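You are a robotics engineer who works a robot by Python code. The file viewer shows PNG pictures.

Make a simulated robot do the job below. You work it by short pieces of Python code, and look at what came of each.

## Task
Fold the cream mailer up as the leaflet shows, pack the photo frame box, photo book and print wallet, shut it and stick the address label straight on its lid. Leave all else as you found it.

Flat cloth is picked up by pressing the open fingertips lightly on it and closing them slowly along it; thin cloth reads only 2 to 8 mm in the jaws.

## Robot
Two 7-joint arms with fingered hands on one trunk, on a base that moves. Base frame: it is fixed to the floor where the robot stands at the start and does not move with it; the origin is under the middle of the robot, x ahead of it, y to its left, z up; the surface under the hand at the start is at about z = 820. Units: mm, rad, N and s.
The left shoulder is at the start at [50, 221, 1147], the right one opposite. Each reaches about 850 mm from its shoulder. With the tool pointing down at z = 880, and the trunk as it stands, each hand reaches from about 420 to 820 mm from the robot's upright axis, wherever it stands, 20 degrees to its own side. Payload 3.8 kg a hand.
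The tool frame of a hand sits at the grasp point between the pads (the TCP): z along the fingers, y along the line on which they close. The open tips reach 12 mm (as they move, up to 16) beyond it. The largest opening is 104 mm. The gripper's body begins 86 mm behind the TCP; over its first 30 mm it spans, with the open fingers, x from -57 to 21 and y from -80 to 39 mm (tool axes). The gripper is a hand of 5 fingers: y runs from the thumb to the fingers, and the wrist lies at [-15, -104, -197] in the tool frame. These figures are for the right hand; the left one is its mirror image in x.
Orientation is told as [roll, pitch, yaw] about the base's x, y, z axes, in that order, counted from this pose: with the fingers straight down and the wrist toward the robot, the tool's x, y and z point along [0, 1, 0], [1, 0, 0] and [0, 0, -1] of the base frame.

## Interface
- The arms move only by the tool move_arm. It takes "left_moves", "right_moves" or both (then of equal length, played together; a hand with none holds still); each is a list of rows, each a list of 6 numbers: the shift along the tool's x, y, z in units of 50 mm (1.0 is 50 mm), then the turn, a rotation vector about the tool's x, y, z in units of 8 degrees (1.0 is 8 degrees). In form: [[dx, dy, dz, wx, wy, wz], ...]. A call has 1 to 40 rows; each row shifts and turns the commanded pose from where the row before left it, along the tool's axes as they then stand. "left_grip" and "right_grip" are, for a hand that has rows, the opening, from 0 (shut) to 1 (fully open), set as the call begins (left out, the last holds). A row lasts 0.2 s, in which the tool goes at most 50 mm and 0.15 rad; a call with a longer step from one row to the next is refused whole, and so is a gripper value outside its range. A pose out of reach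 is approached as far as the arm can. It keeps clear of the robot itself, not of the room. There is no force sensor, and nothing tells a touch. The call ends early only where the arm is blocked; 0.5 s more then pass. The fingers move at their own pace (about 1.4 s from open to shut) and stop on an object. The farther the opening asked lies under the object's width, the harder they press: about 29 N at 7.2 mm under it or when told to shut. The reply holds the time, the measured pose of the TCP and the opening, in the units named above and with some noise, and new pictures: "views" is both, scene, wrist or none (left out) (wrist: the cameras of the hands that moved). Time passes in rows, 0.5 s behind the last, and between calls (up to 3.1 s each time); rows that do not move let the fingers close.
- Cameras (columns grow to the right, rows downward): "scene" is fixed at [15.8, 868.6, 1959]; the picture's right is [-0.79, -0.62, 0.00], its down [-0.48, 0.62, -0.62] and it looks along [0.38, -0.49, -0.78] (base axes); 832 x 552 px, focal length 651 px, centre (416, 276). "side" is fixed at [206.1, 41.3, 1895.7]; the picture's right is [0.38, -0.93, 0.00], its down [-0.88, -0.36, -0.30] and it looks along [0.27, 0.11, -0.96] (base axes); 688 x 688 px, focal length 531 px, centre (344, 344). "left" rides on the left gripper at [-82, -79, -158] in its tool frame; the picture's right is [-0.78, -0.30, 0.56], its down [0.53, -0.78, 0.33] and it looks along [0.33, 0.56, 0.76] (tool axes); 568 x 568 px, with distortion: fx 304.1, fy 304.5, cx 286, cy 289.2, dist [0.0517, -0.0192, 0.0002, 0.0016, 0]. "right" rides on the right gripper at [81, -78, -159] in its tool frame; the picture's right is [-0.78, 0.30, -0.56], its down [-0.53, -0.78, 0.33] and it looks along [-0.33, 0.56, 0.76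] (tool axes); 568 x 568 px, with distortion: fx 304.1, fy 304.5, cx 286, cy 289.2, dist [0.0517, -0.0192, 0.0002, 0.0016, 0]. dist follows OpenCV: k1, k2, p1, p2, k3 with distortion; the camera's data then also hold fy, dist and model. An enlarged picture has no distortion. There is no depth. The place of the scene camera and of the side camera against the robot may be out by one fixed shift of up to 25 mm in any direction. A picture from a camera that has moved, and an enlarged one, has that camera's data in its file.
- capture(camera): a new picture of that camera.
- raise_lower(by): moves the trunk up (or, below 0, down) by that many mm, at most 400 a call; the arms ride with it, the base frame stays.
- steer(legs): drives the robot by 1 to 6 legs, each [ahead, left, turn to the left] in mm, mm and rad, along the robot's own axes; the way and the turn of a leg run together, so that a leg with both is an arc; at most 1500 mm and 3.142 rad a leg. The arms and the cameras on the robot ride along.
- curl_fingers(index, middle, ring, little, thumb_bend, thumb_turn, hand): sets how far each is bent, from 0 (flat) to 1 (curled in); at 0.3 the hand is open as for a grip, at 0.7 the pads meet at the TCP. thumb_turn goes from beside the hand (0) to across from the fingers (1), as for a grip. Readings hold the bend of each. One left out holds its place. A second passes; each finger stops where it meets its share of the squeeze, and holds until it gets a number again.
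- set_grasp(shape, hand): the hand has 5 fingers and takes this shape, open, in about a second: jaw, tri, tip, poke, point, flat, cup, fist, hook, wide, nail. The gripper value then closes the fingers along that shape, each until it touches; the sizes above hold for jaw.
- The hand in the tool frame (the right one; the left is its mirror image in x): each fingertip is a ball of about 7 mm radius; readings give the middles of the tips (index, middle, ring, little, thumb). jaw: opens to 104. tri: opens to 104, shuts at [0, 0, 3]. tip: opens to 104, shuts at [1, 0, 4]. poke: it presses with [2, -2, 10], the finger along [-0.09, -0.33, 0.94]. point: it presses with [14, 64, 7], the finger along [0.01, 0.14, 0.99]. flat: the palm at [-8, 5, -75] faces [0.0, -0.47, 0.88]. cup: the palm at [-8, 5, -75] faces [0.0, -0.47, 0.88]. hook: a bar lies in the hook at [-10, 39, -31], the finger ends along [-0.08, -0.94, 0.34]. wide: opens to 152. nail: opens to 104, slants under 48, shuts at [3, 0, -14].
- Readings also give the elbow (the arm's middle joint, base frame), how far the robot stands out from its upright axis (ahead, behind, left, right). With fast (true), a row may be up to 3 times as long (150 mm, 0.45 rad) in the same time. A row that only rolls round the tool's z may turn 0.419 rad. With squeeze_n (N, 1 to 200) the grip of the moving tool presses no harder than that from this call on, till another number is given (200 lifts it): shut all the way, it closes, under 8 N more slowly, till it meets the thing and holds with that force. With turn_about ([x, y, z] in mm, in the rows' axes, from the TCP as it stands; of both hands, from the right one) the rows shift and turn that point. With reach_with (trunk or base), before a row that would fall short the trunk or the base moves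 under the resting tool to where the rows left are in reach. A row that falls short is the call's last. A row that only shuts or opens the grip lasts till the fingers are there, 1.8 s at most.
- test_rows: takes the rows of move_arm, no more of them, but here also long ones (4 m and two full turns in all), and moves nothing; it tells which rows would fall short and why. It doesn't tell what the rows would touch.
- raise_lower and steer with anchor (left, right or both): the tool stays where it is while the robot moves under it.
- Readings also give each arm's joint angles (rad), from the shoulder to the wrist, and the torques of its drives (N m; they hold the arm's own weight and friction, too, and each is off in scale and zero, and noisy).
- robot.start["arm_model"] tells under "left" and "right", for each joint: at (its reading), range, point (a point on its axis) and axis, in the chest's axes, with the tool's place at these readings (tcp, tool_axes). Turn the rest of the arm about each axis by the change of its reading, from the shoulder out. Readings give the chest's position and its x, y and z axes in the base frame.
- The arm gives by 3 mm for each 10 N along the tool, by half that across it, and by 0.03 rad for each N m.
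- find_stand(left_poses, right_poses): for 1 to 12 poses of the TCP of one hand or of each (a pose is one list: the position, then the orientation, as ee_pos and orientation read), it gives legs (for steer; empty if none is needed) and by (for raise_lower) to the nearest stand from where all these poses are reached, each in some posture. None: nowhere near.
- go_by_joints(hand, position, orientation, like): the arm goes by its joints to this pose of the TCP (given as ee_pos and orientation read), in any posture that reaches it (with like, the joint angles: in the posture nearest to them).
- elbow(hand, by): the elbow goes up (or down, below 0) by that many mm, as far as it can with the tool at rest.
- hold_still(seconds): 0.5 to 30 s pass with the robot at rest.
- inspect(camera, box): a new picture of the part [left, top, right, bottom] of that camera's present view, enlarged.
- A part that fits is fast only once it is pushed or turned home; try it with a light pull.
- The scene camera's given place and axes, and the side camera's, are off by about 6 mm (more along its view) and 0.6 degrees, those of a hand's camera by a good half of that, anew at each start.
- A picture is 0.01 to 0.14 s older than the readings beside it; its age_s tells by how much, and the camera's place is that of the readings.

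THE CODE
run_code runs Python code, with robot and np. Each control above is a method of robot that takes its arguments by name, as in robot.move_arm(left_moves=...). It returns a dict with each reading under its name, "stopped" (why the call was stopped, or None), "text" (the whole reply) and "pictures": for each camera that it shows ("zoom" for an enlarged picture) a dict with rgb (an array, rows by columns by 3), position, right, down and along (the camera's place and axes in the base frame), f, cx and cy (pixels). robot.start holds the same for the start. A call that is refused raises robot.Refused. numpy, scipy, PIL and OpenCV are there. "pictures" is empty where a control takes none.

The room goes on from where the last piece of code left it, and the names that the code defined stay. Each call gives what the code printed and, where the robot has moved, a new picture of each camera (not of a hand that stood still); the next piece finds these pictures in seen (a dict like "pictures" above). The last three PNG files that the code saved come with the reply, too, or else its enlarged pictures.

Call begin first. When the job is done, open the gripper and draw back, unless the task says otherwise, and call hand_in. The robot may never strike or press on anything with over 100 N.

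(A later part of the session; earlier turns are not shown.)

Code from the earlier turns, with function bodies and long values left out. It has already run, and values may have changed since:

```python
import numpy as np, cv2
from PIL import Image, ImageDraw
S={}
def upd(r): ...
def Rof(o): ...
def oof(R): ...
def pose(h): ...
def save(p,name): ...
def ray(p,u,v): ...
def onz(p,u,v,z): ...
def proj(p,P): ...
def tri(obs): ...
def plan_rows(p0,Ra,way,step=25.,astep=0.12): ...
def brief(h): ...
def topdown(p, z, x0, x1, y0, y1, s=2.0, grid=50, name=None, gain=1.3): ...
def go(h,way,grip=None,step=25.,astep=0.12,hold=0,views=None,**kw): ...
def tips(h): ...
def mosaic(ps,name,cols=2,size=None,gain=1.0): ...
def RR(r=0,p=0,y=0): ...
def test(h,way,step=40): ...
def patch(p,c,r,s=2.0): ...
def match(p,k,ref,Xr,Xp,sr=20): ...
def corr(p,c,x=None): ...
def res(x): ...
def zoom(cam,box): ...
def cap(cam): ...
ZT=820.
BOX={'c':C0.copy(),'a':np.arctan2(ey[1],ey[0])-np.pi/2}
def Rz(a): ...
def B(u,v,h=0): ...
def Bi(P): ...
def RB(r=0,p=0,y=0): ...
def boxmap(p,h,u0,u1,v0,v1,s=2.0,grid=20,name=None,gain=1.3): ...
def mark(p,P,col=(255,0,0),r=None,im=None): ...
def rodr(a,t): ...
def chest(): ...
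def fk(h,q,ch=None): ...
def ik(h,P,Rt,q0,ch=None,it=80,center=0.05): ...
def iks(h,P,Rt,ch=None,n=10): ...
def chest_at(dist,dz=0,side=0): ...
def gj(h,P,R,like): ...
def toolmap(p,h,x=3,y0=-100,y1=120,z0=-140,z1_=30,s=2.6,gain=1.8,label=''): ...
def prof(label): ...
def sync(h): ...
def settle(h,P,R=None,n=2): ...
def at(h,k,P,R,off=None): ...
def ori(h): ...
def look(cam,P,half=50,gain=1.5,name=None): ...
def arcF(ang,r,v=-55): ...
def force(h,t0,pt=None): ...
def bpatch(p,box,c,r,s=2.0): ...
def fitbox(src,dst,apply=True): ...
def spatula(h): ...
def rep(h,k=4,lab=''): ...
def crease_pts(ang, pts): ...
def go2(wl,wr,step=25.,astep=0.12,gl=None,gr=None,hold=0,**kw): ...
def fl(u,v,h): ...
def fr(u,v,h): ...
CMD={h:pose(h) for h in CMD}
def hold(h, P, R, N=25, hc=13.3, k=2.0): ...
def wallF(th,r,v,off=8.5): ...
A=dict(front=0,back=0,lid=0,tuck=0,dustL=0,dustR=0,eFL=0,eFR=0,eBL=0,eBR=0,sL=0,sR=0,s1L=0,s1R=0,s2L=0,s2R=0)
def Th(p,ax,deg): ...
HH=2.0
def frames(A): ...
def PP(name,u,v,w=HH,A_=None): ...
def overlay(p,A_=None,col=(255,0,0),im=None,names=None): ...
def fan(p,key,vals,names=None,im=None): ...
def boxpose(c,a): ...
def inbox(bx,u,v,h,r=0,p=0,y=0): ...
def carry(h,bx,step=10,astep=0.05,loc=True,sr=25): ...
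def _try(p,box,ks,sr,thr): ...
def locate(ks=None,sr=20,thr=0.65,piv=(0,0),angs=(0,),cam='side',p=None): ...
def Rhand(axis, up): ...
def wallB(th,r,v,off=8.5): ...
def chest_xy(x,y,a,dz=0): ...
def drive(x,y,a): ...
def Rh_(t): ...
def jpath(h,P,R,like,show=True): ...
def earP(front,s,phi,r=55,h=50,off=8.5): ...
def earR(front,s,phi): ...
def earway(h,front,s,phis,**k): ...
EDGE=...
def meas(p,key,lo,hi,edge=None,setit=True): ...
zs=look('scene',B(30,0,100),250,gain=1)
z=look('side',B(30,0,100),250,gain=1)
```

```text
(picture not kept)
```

```python
def movebox(h,targets,v=25,final=True):
    s=1 if h=='left' else -1
    Rg=RB(0,0,-s*11)
    go(h,[(B(-79,s*v,140),Rg)],grip=0.42,step=25); go(h,(B(-78,s*v,70),Rg),step=15); settle(h,B(-78,s*v,48),Rg)
    go(h,(CMD[h][0],None),grip=0.0,hold=2)
    p=locate(piv=(-79,s*v),angs=(0,4,8,-4,-8))
    for b in targets:
        if p is None or not carry(h,b,loc=False): break
        p=locate(piv=(-79,s*v),angs=(0,-4,4,-8,8,-12,12))
    go(h,(CMD[h][0],None),grip=0.45,hold=2); go(h,(CMD[h][0]+[0,0,100],None),step=25)
    return locate(piv=(-79,s*v),angs=(0,-4,4))
movebox('left',[boxpose((372,35),5),boxpose((370,30),-8),boxpose((370,30),-8)])
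go('left',(B(-60,260,170),RB(0,0,-50)),step=25)
go('right',(B(-120,-330,200),RB(0,0,30)),step=25)
q=B(-545,0); drive(q[0],q[1],np.degrees(BOX['a']))
z=look('side',B(30,0,60),300,gain=1)
meas(z,'front',70,110); meas(z,'back',70,110); meas(z,'eFR',-10,40)
save(overlay(z),'a.png')
```

```text
locate n 8 moved [-0.6 -2. ] turn -0.5 -> [344.2  41.6] 22.99
locate n 7 moved [-1.9  8.6] turn 7.0 -> [370.1  43.6] 11.95
locate n 7 moved [1.  7.3] turn 5.9 -> [371.   37.3] -2.10
locate n 8 moved [0.7 1.7] turn 1.3 -> [370.7  31.7] -6.68
locate n 8 moved [0.  0.1] turn -0.1 -> [370.8  31.8] -6.82
drive None [-168.5, 99.8, -0.109]
front 92.0 score 0.68; back 102.5 score 0.76; eFR 7.5 score 0.64;
at 520 s; pictures: scene, right, left, side, a.png
```

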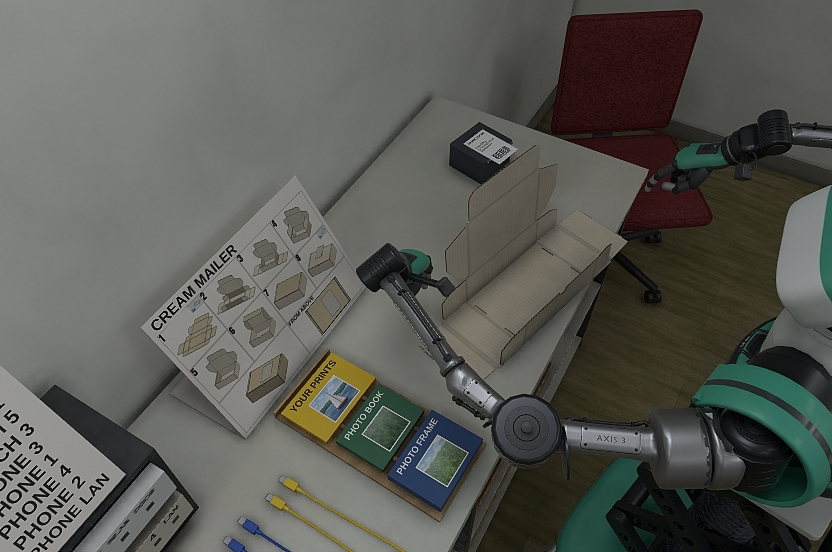

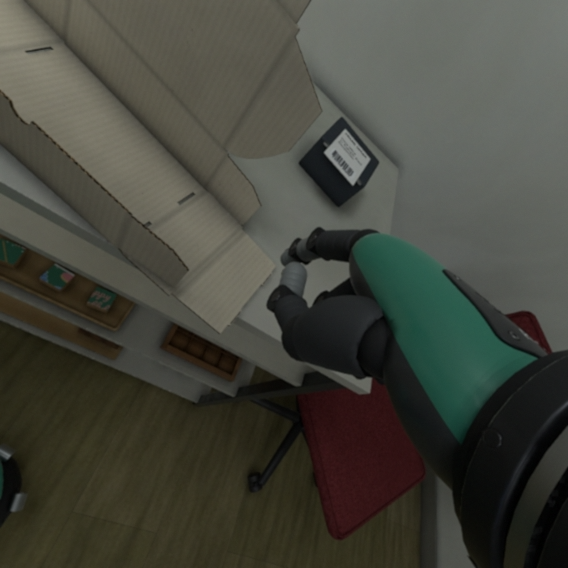

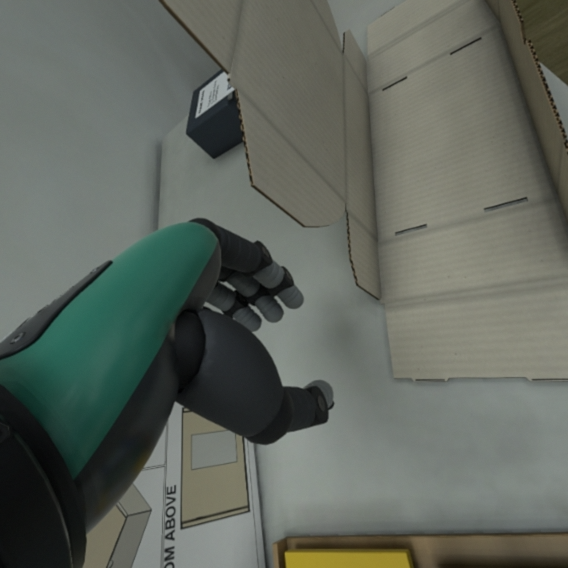

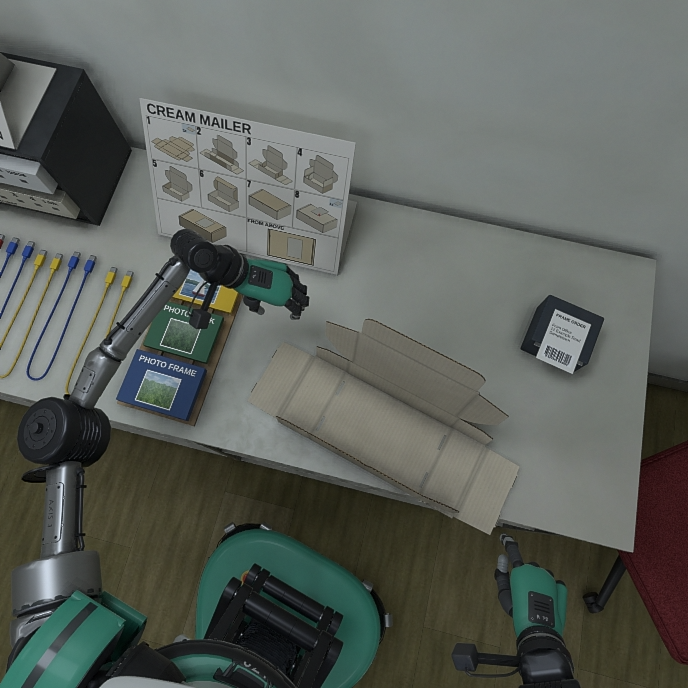

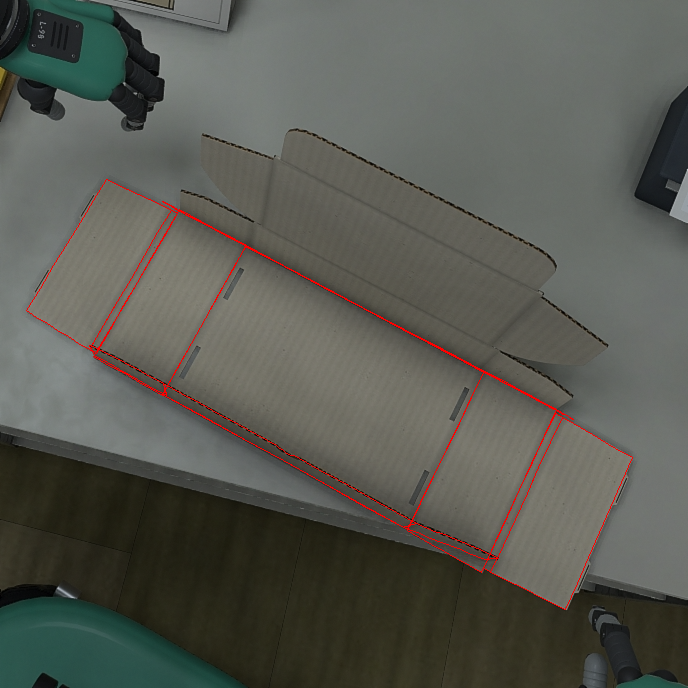

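```python
meas(z,'back',75,97)
RL=RB(0,0,-90)
print(Bi(pose('left')[0]))
go('left',[(B(-30,300,180),RL),(B(-12,22,150),RL)],grip=1.0,step=25)
tl=hold('left',B(-12,22),RL,32)
PI_=np.array(S['right_fingertips'][0])
pre=[at('right',0,earP(1,-1,-20,r=62,h=130),earR(1,-1,0),PI_),at('right',0,earP(1,-1,-8,r=62,h=46),earR(1,-1,0),PI_)]
go('right',pre,step=20); settle('right',*pre[-1]); t0=S['right_joint torques']
go('right',earway('right',1,-1,(5,20,35,50),r=62,h=46),step=8); rep('right',0)
z=look('side',B(-40,-130,40),110); meas(z,'eFR',0,80); save(overlay(z),'a.png')
```

```text
back 84.0 score 0.78; [ 85.3 273.6 162.8]
hold left cmd -2.4 [ -1.2  -6.4 -30.5] [11.6 11.  15.  33.4  9.2]
Traceback (most recent call last):
  File "code64", line 10, in <module>
    go('right',earway('right',1,-1,(5,20,35,50),r=62,h=46),step=8); rep('right',0)
               ~~~~~~^^^^^^^^^^^^^^^^^^^^^^^^^^^^^^^^^^^^^
TypeError: earway() got multiple values for argument 'h'
at 535 s; pictures: scene, right, left, side
```

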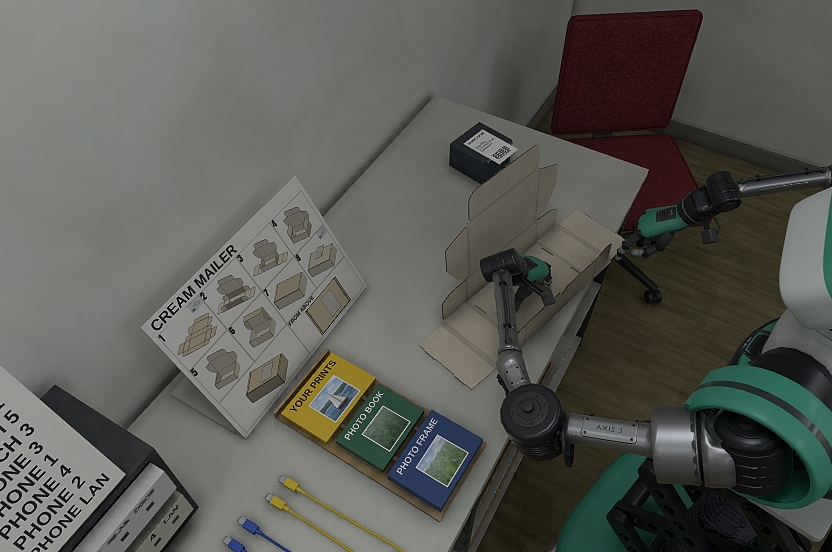

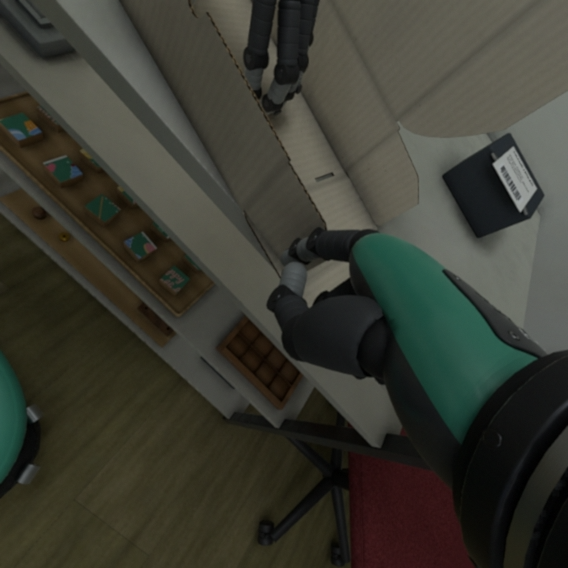

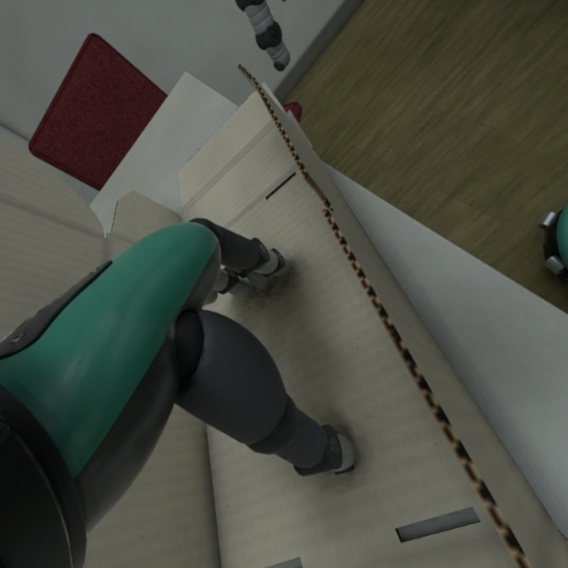

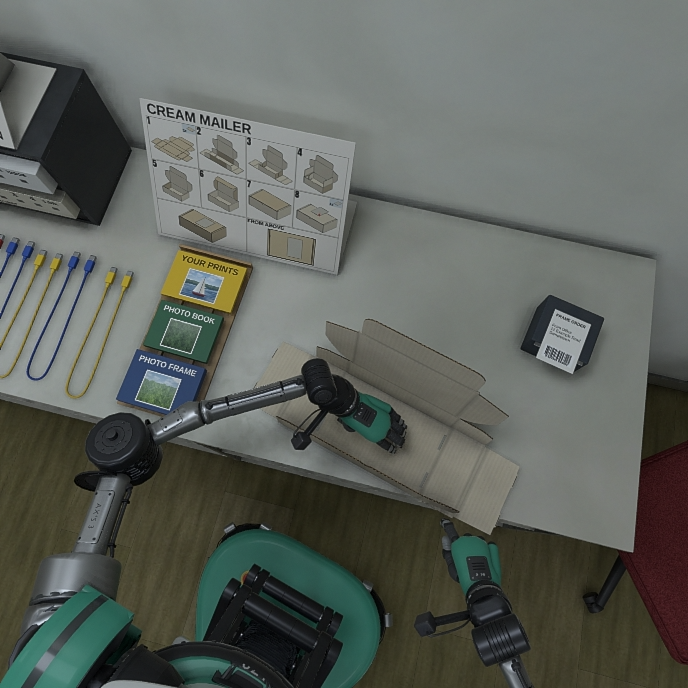

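```python
def earway(hand,front,s,phis,**k): 
    t=np.array(S[hand+'_fingertips'][0]); return [at(hand,0,earP(front,s,f,**k),earR(front,s,f),t) for f in phis]
go('right',earway('right',1,-1,(0,),r=62,h=36),step=8); t0=S['right_joint torques']
for f in (20,35,50):
    go('right',earway('right',1,-1,(f,),r=62,h=36),step=8); rep('right',0,f)
locate(); z=look('side',B(-40,-130,40),110); meas(z,'front',85,110); meas(z,'eFR',0,80); mosaic([overlay(z),look('left',B(-60,-150,20),70)],'a.png')
```

```text
20 [ -66.4 -177.3   36.8] F [-1.5 -1.5  4.2] [13.8, 62.1, 0.3] [ 0.2  4.6 40.7]
35 [ -50.3 -173.1   35.9] F [-1.7 -0.8  5.8] [13.4, 60.7, 0.1] [-0.3  4.5 49.2]
50 [ -35.9 -160.9   35.5] F [-0.3  0.4  4.8] [14.3, 62.6, -0.5] [-0.2  4.8 57.3]
locate n 4 moved [ 0.3 -0.1] turn 0.1 -> [371.1  31.7] -6.77
front 91.5 score 0.78; eFR 52.5 score 0.59;
at 543 s; pictures: scene, right, side, a.png
```

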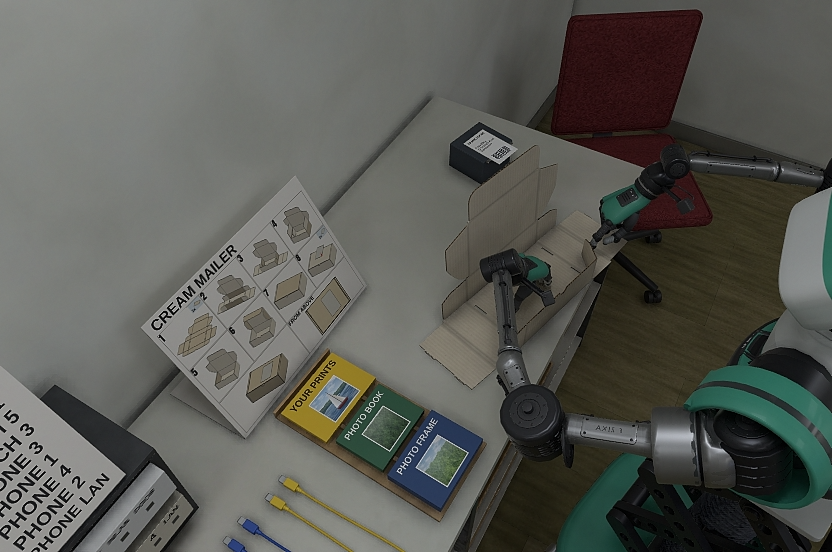

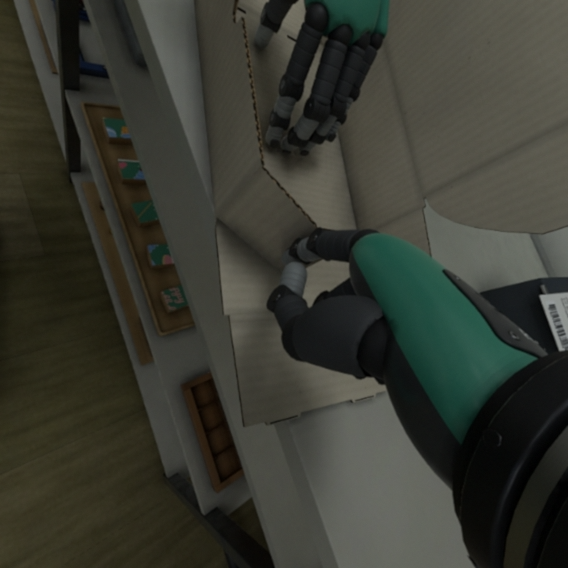

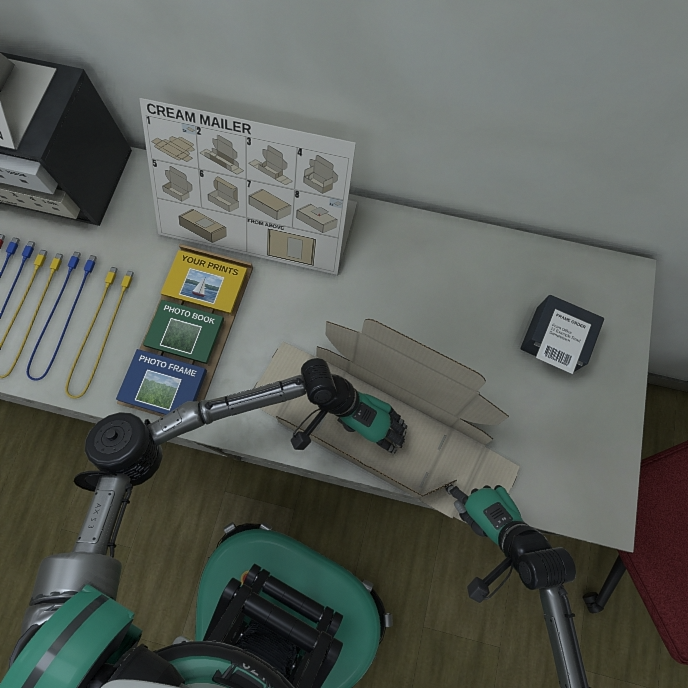

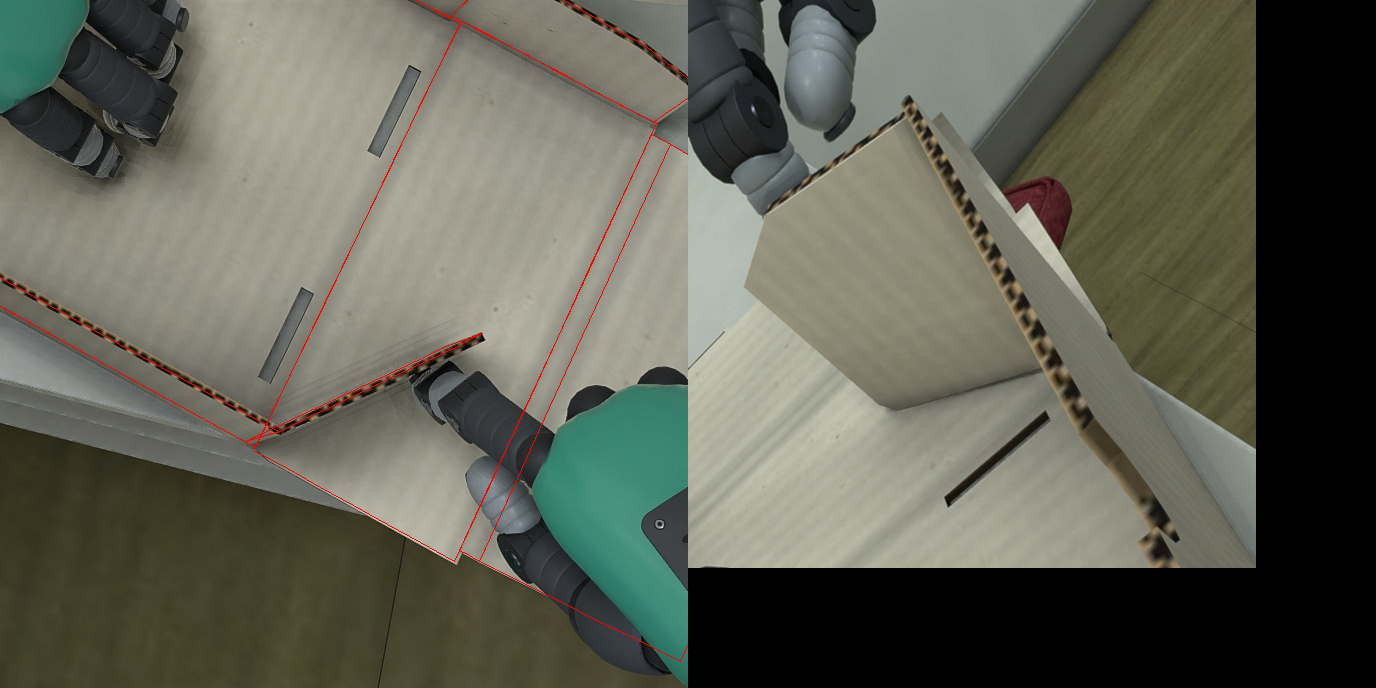

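```python
go('right',earway('right',1,-1,(65,80,95),r=62,h=36),step=8); rep('right',0)
z=look('side',B(-40,-120,40),90); meas(z,'eFR',60,120); i1=overlay(z)
if A['eFR']>85:
    go('right',earway('right',1,-1,(108,118,126),r=62,h=36),step=8); rep('right',0)
    z=look('side',B(-40,-120,40),90); meas(z,'eFR',100,150); i1=overlay(z)
    go('right',earway('right',1,-1,(112,98,84,65),r=62,h=36),step=10); go('right',(CMD['right'][0]+[0,0,80],None))
    go('right',(B(-40,-270,150),RB(0,5,20)))
locate(); z=look('side',B(-40,-120,40),90); meas(z,'eFR',60,120)
mosaic([i1,overlay(z)],'a.png')
```

```text
[ -17.  -122.3   35.1] F [-1.9 -0.3  8.8] [13.9, 62.9, -0.8] [-0.5  4.9 81.7]
eFR 96.5 score 0.63;  [-24.6 -89.7  35.5] F [-1.8  0.8  9.3] [13.4, 62.1, -0.2] [-0.3  5.  89.7]
eFR 129.0 score 0.69; locate n 4 moved [-0.2 -0.2] turn 0.0 -> [370.9  31.5] -6.77
eFR 86.5 score 0.63;
at 556 s; pictures: scene, right, side, a.png
```

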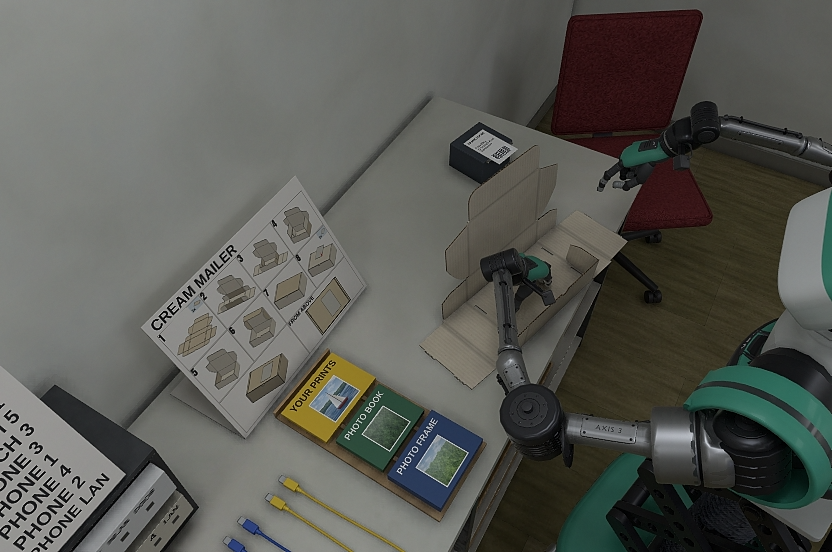

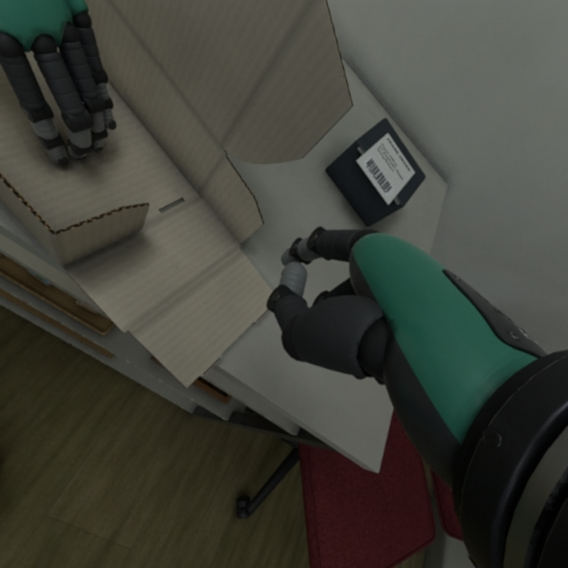

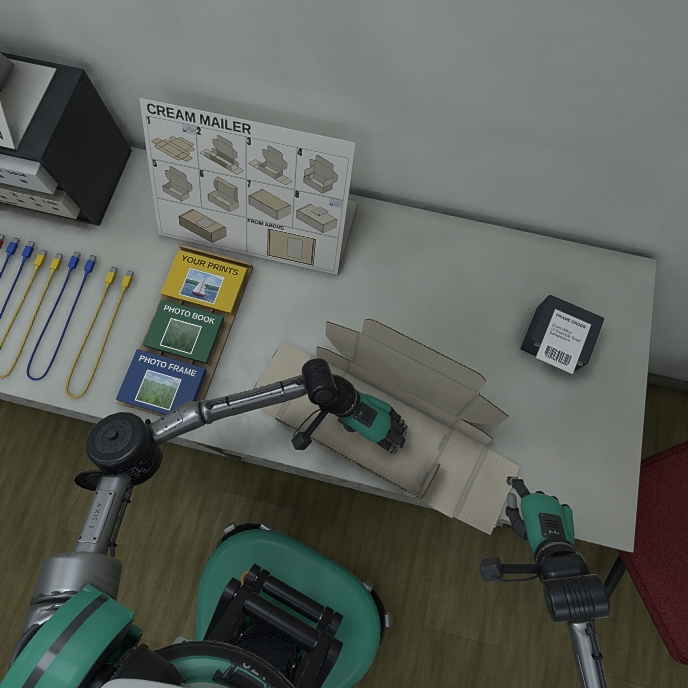

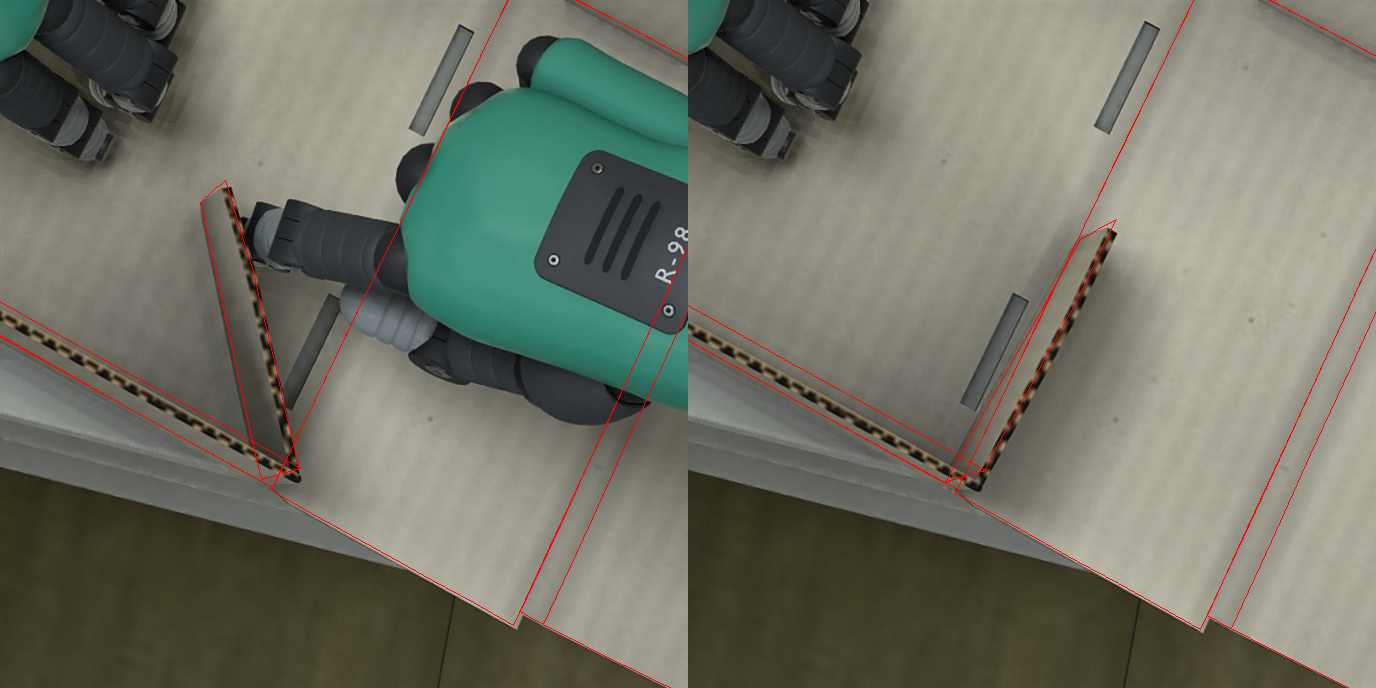

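```python
def earR(front,s,phi): return RB(0,5,-s*(30+60*min(phi,110)/110)) if front else RB(0,8,-s*15)
def backear(hand,s):
    key='eB'+('L' if s>0 else 'R'); t=np.array(S[hand+'_fingertips'][0]); R=earR(0,s,0)
    pre=[at(hand,0,B(70,s*235,130),R,t),at(hand,0,B(100,s*228,52),R,t),at(hand,0,B(100,s*184,52),R,t)]
    tt=test(hand,pre+earway(hand,0,s,(0,60,130),r=62,h=52))
    if not tt.startswith('every'): print(tt[:300]); return
    go(hand,pre[:2],step=20); settle(hand,*pre[1]); go(hand,pre[2:],step=10)
    go(hand,earway(hand,0,s,(0,15,30,45,60),r=62,h=52),step=8)
    z=look('side',B(40,s*130,40),110); meas(z,key,20,90); i1=overlay(z); c1=cap(hand)
    return i1,c1
i1,c1=backear('right',-1); locate()
mosaic([i1,c1],'a.png',gain=1.2)
```

```text
eBR 63.0 score 0.81; locate n 3 moved [0. 0.] turn 0.0 -> [370.9  31.5] -6.77
at 568 s; pictures: scene, right, side, a.png
```

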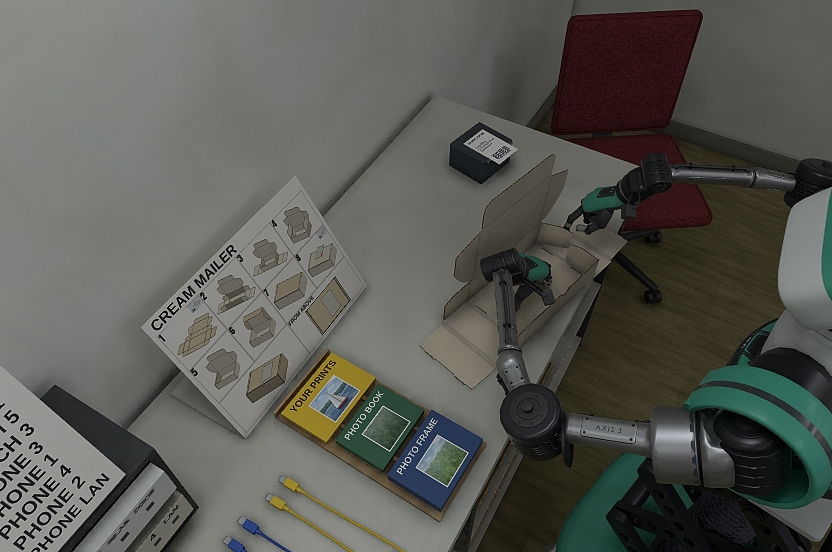

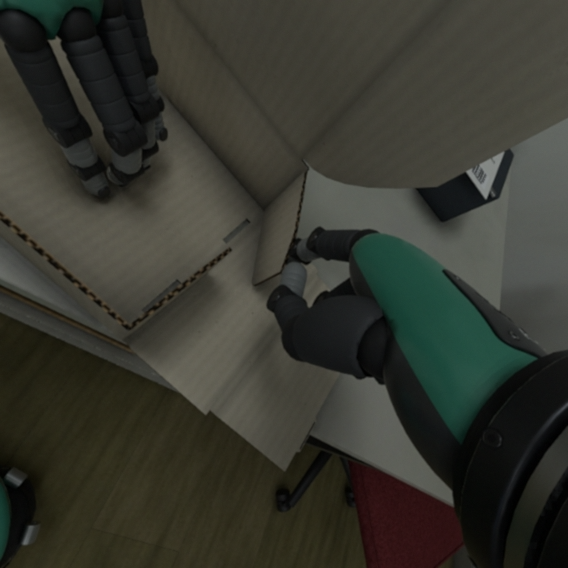

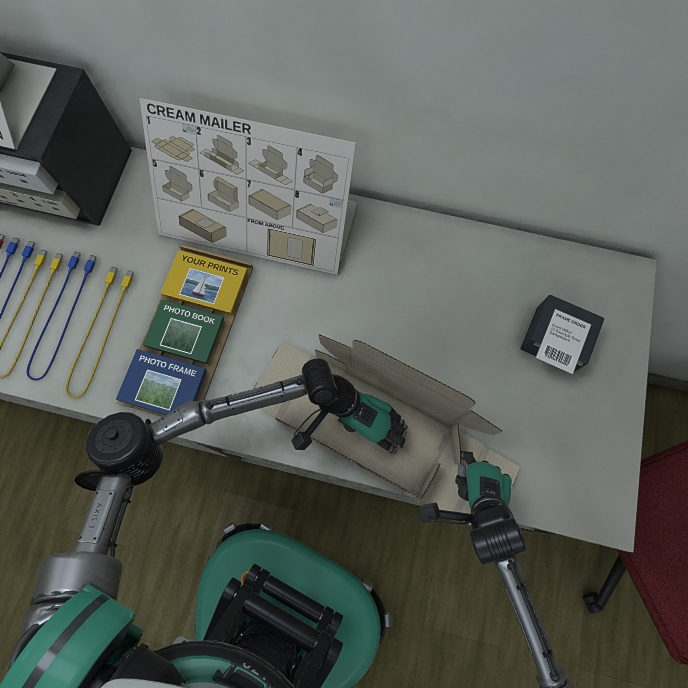

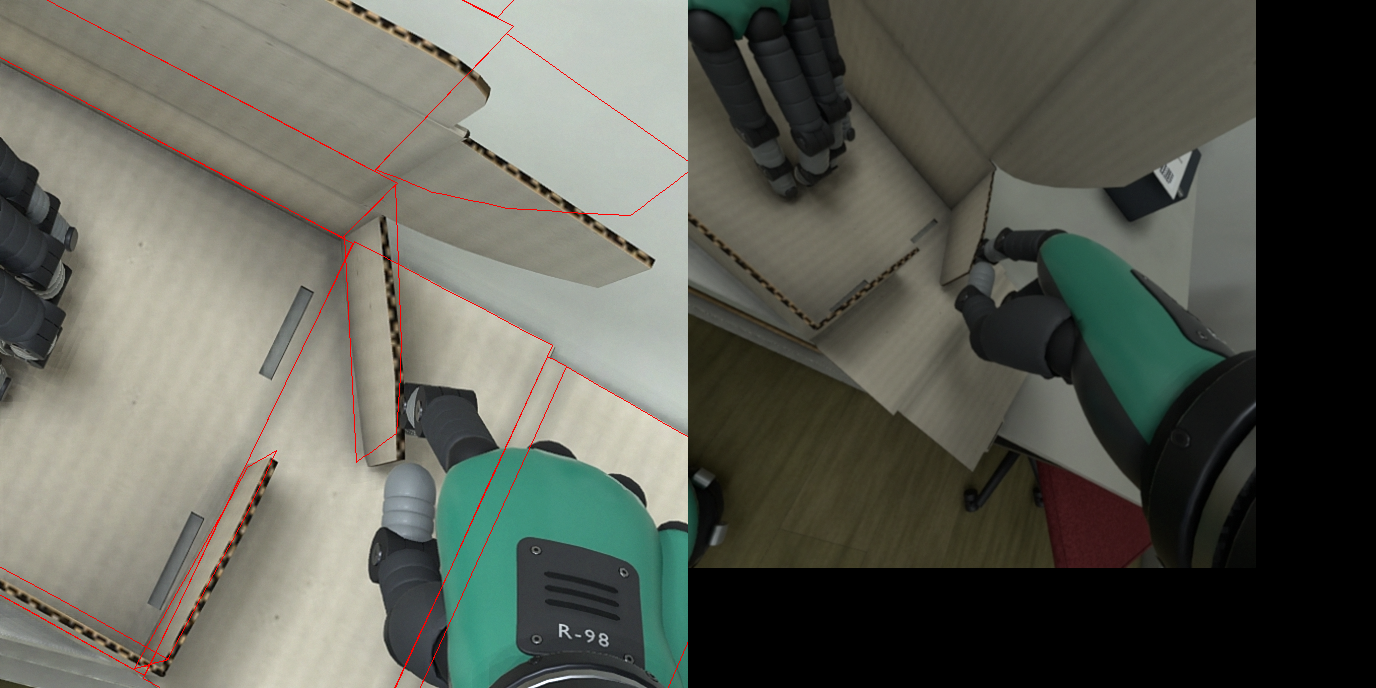

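```python
def backear2(hand,s,top=129):
    key='eB'+('L' if s>0 else 'R')
    go(hand,earway(hand,0,s,(75,90,105,118,top),r=60,h=52),step=8)
    z=look('side',B(40,s*110,40),100); meas(z,'back',80,97); meas(z,key,100,150); i1=overlay(z)
    go(hand,earway(hand,0,s,(115,100,85,65),r=60,h=52),step=10); go(hand,[(CMD[hand][0]+B(-15,s*25,0)-B(0,0,0),None),(B(-70,s*270,150),RB(0,5,-s*20))])
    z=look('side',B(30,0,100),250,gain=1); meas(z,'back',78,97); meas(z,'front',80,100)
    locate(); z=look('side',B(0,s*120,40),110); meas(z,key,60,120); meas(z,'eF'+key[2],60,120)
    mosaic([i1,overlay(z)],'a.png')
backear2('right',-1)
```

```text
back 91.5 score 0.99; eBR 125.0 score 0.66; back 85.5 score 0.64; front 88.0 score 0.65; locate n 3 moved [-0.3 -0.3] turn -0.0 -> [370.6  31.2] -6.79
eBR 87.0 score 0.61; eFR 87.0 score 0.59;
at 578 s; pictures: scene, right, side, a.png
```

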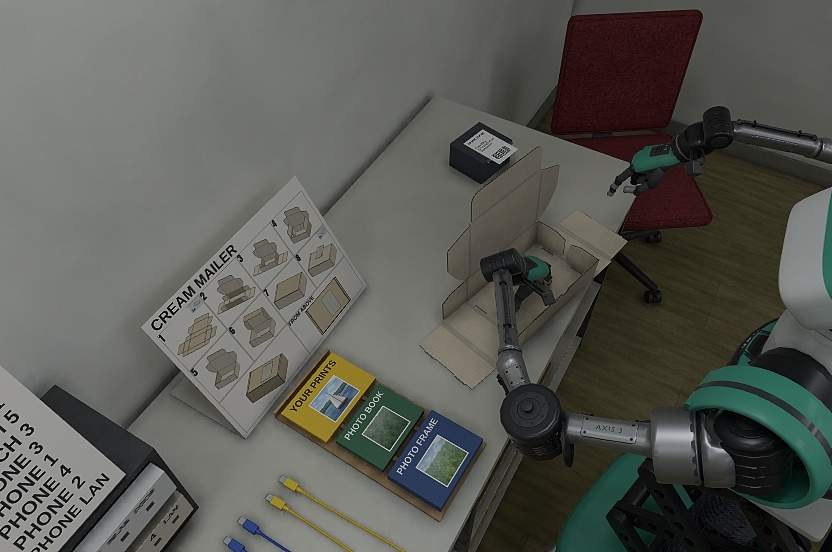

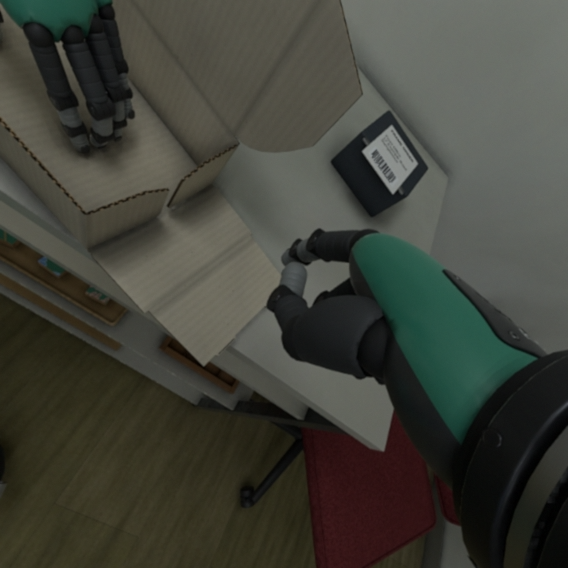

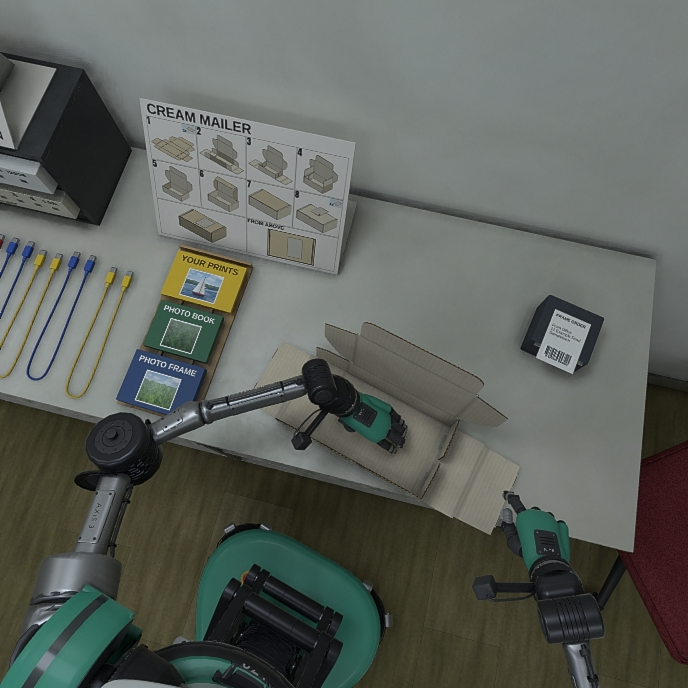

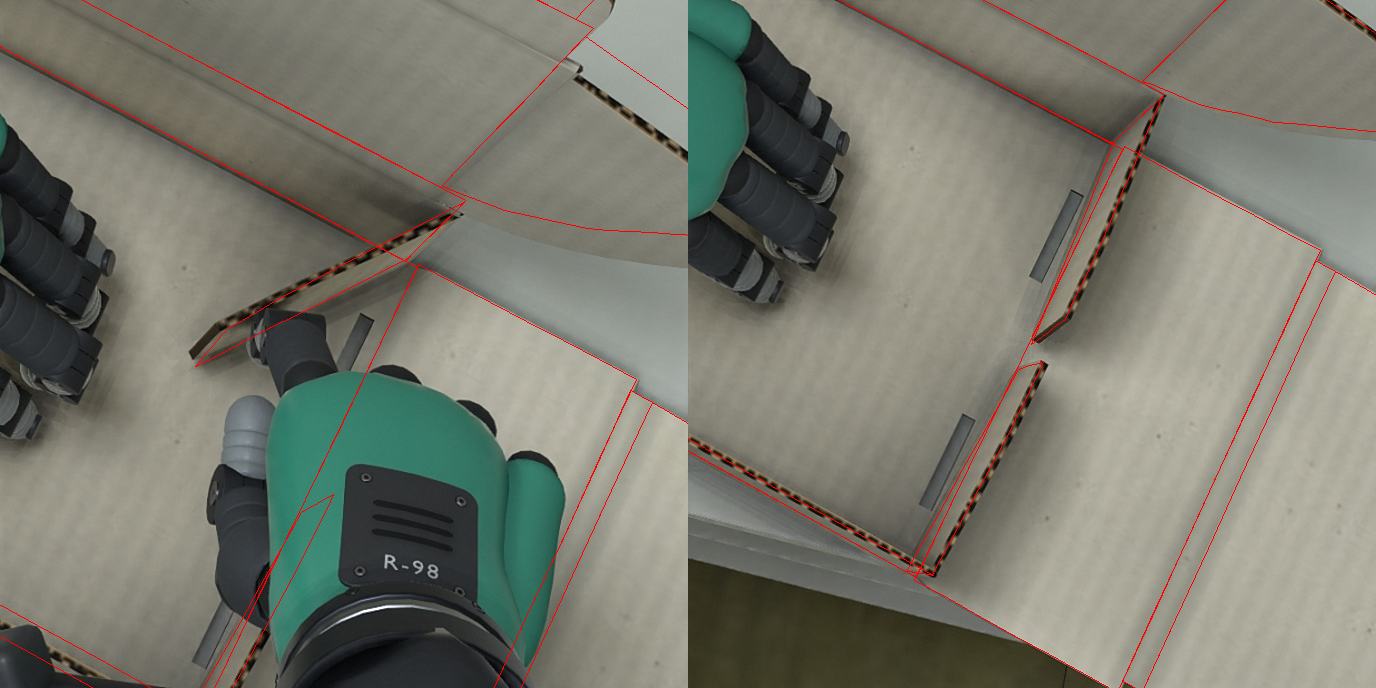

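```python
go('left',(CMD['left'][0]+[0,0,35],None),step=8); go('left',[(B(-12,22,150),None),(B(-50,260,170),RB(0,0,-60)),(B(-130,280,170),RB(0,0,-30))],step=25)
upd(robot.set_grasp(shape='point',hand='left')); upd(robot.set_grasp(shape='jaw',hand='right')); upd(robot.hold_still(seconds=1.5))
RRt=RB(0,0,90)
go('right',[(B(-30,-250,170),RRt),(B(-12,-22,150),RRt)],step=25)
locate(); RRt=RB(0,0,90)
tr=hold('right',B(-12,-22),RRt,32)
def frontear(hand,s,top=128):
    key='eF'+('L' if s>0 else 'R'); t=np.array(S[hand+'_fingertips'][0])
    pre=[at(hand,0,earP(1,s,-20,r=62,h=130),earR(1,s,0),t),at(hand,0,earP(1,s,-10,r=62,h=36),earR(1,s,0),t)]
    tt=test(hand,pre+earway(hand,1,s,(0,60,130),r=62,h=36))
    if not tt.startswith('every'): print(tt[:300]); return
    go(hand,pre,step=20); settle(hand,*pre[-1])
    go(hand,earway(hand,1,s,(0,15,30,45),r=62,h=36),step=8)
    z=look('side',B(-40,s*130,40),110); meas(z,key,10,80); i1=overlay(z)
    if A[key]>38:
        go(hand,earway(hand,1,s,(60,75,90,105,118,top),r=62,h=36),step=8)
        z=look('side',B(-40,s*120,40),90); meas(z,key,100,150); i1=overlay(z)
        go(hand,earway(hand,1,s,(112,98,84,65),r=62,h=36),step=10); go(hand,[(CMD[hand][0]+[0,0,80],None),(B(-60,s*250,150),RB(0,5,-s*20))])
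    locate(); z=look('side',B(-40,s*120,40),90); meas(z,key,30,120)
    mosaic([i1,overlay(z)],'a.png')
frontear('left',1)
```

```text
locate n 5 moved [ 0.2 -0. ] turn -0.0 -> [370.8  31.2] -6.79
hold right cmd -6.4 [  1.9   4.6 -30.7] [11.7 10.2 15.3 34.2  8.9]
eFL 47.0 score 0.81; eFL 131.0 score 0.68; locate n 3 moved [0.6 0.4] turn 0.0 -> [371.3  31.6] -6.79
eFL 89.5 score 0.54;
at 620 s; pictures: scene, right, left, side, a.png
```

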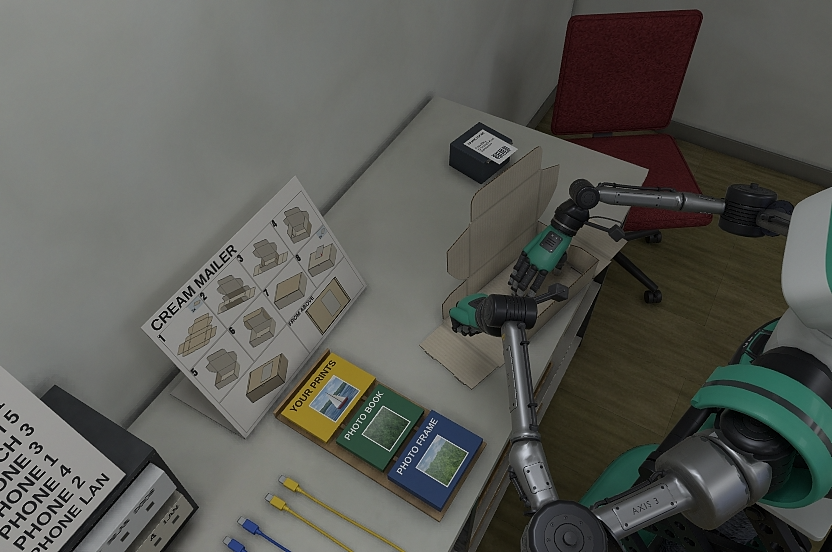

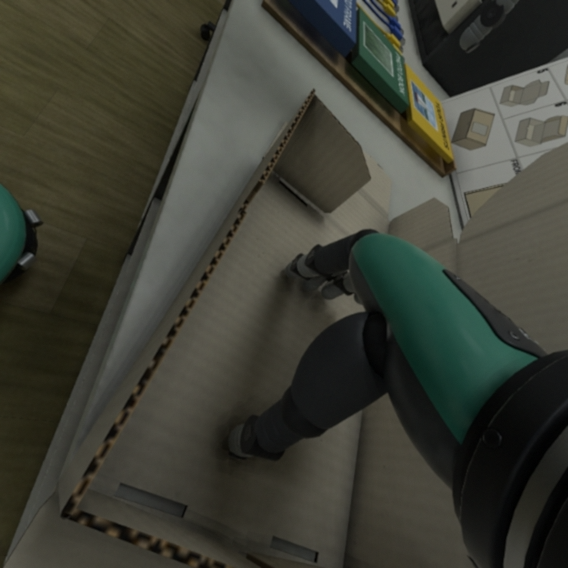

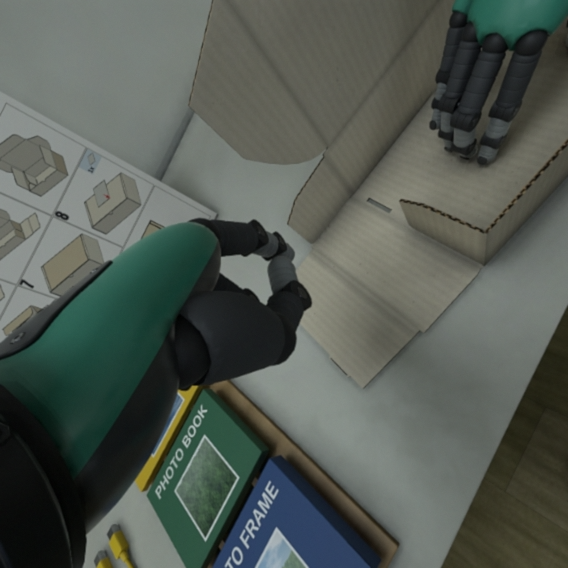

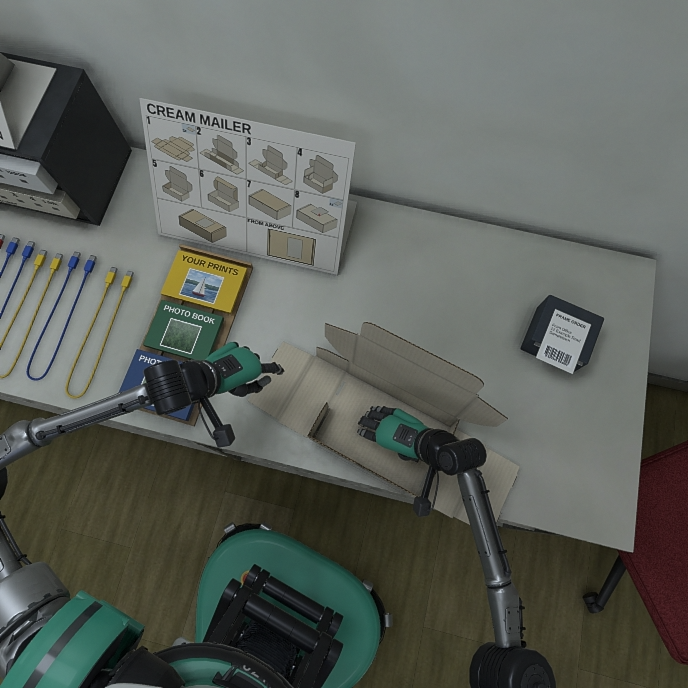

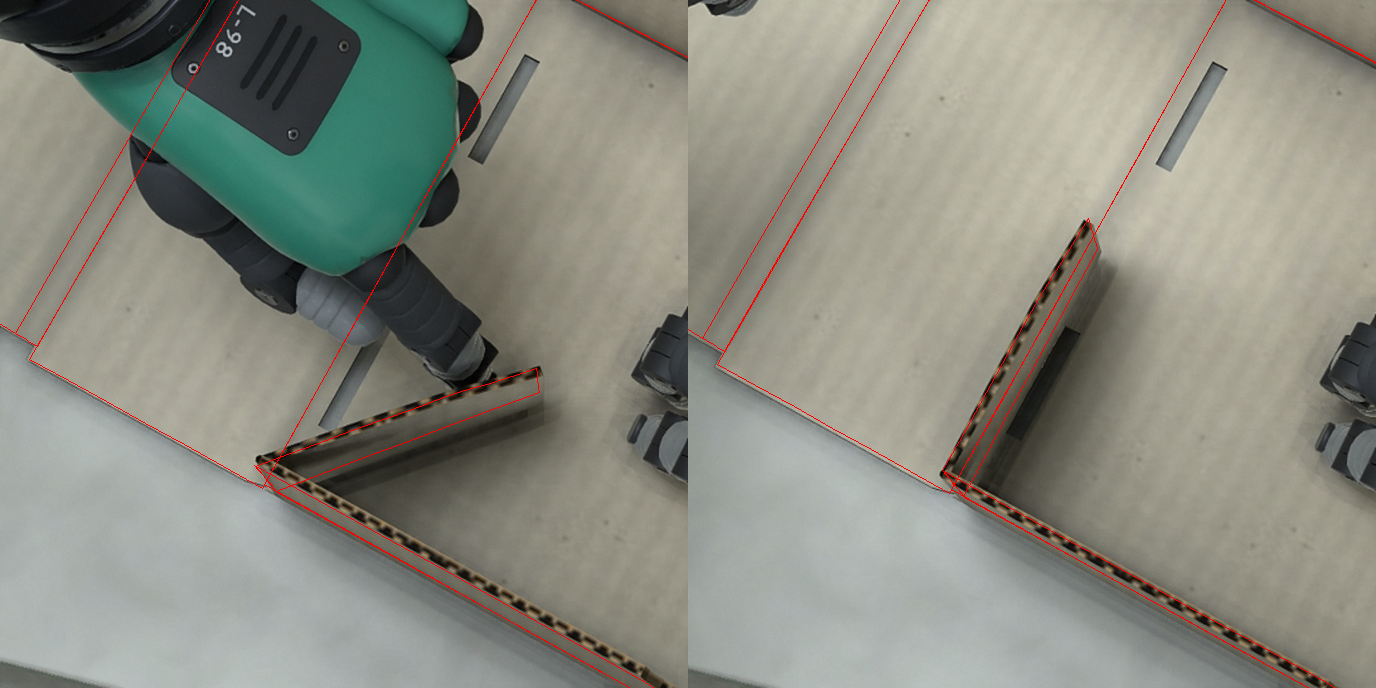

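```python
i1,c1=backear('left',1)
if 45<A['eBL']<80: backear2('left',1)
else: mosaic([i1,c1],'a.png')
```

```text
eBL 64.0 score 0.76; back 88.0 score 0.97; eBL 128.5 score 0.68; back 86.5 score 0.67; front 87.5 score 0.65; locate n 2 moved [0. 0.] turn 0.0 -> [371.3  31.6] -6.79
eBL 90.0 score 0.55; eFL 89.5 score 0.53;
at 640 s; pictures: scene, left, side, a.png
```

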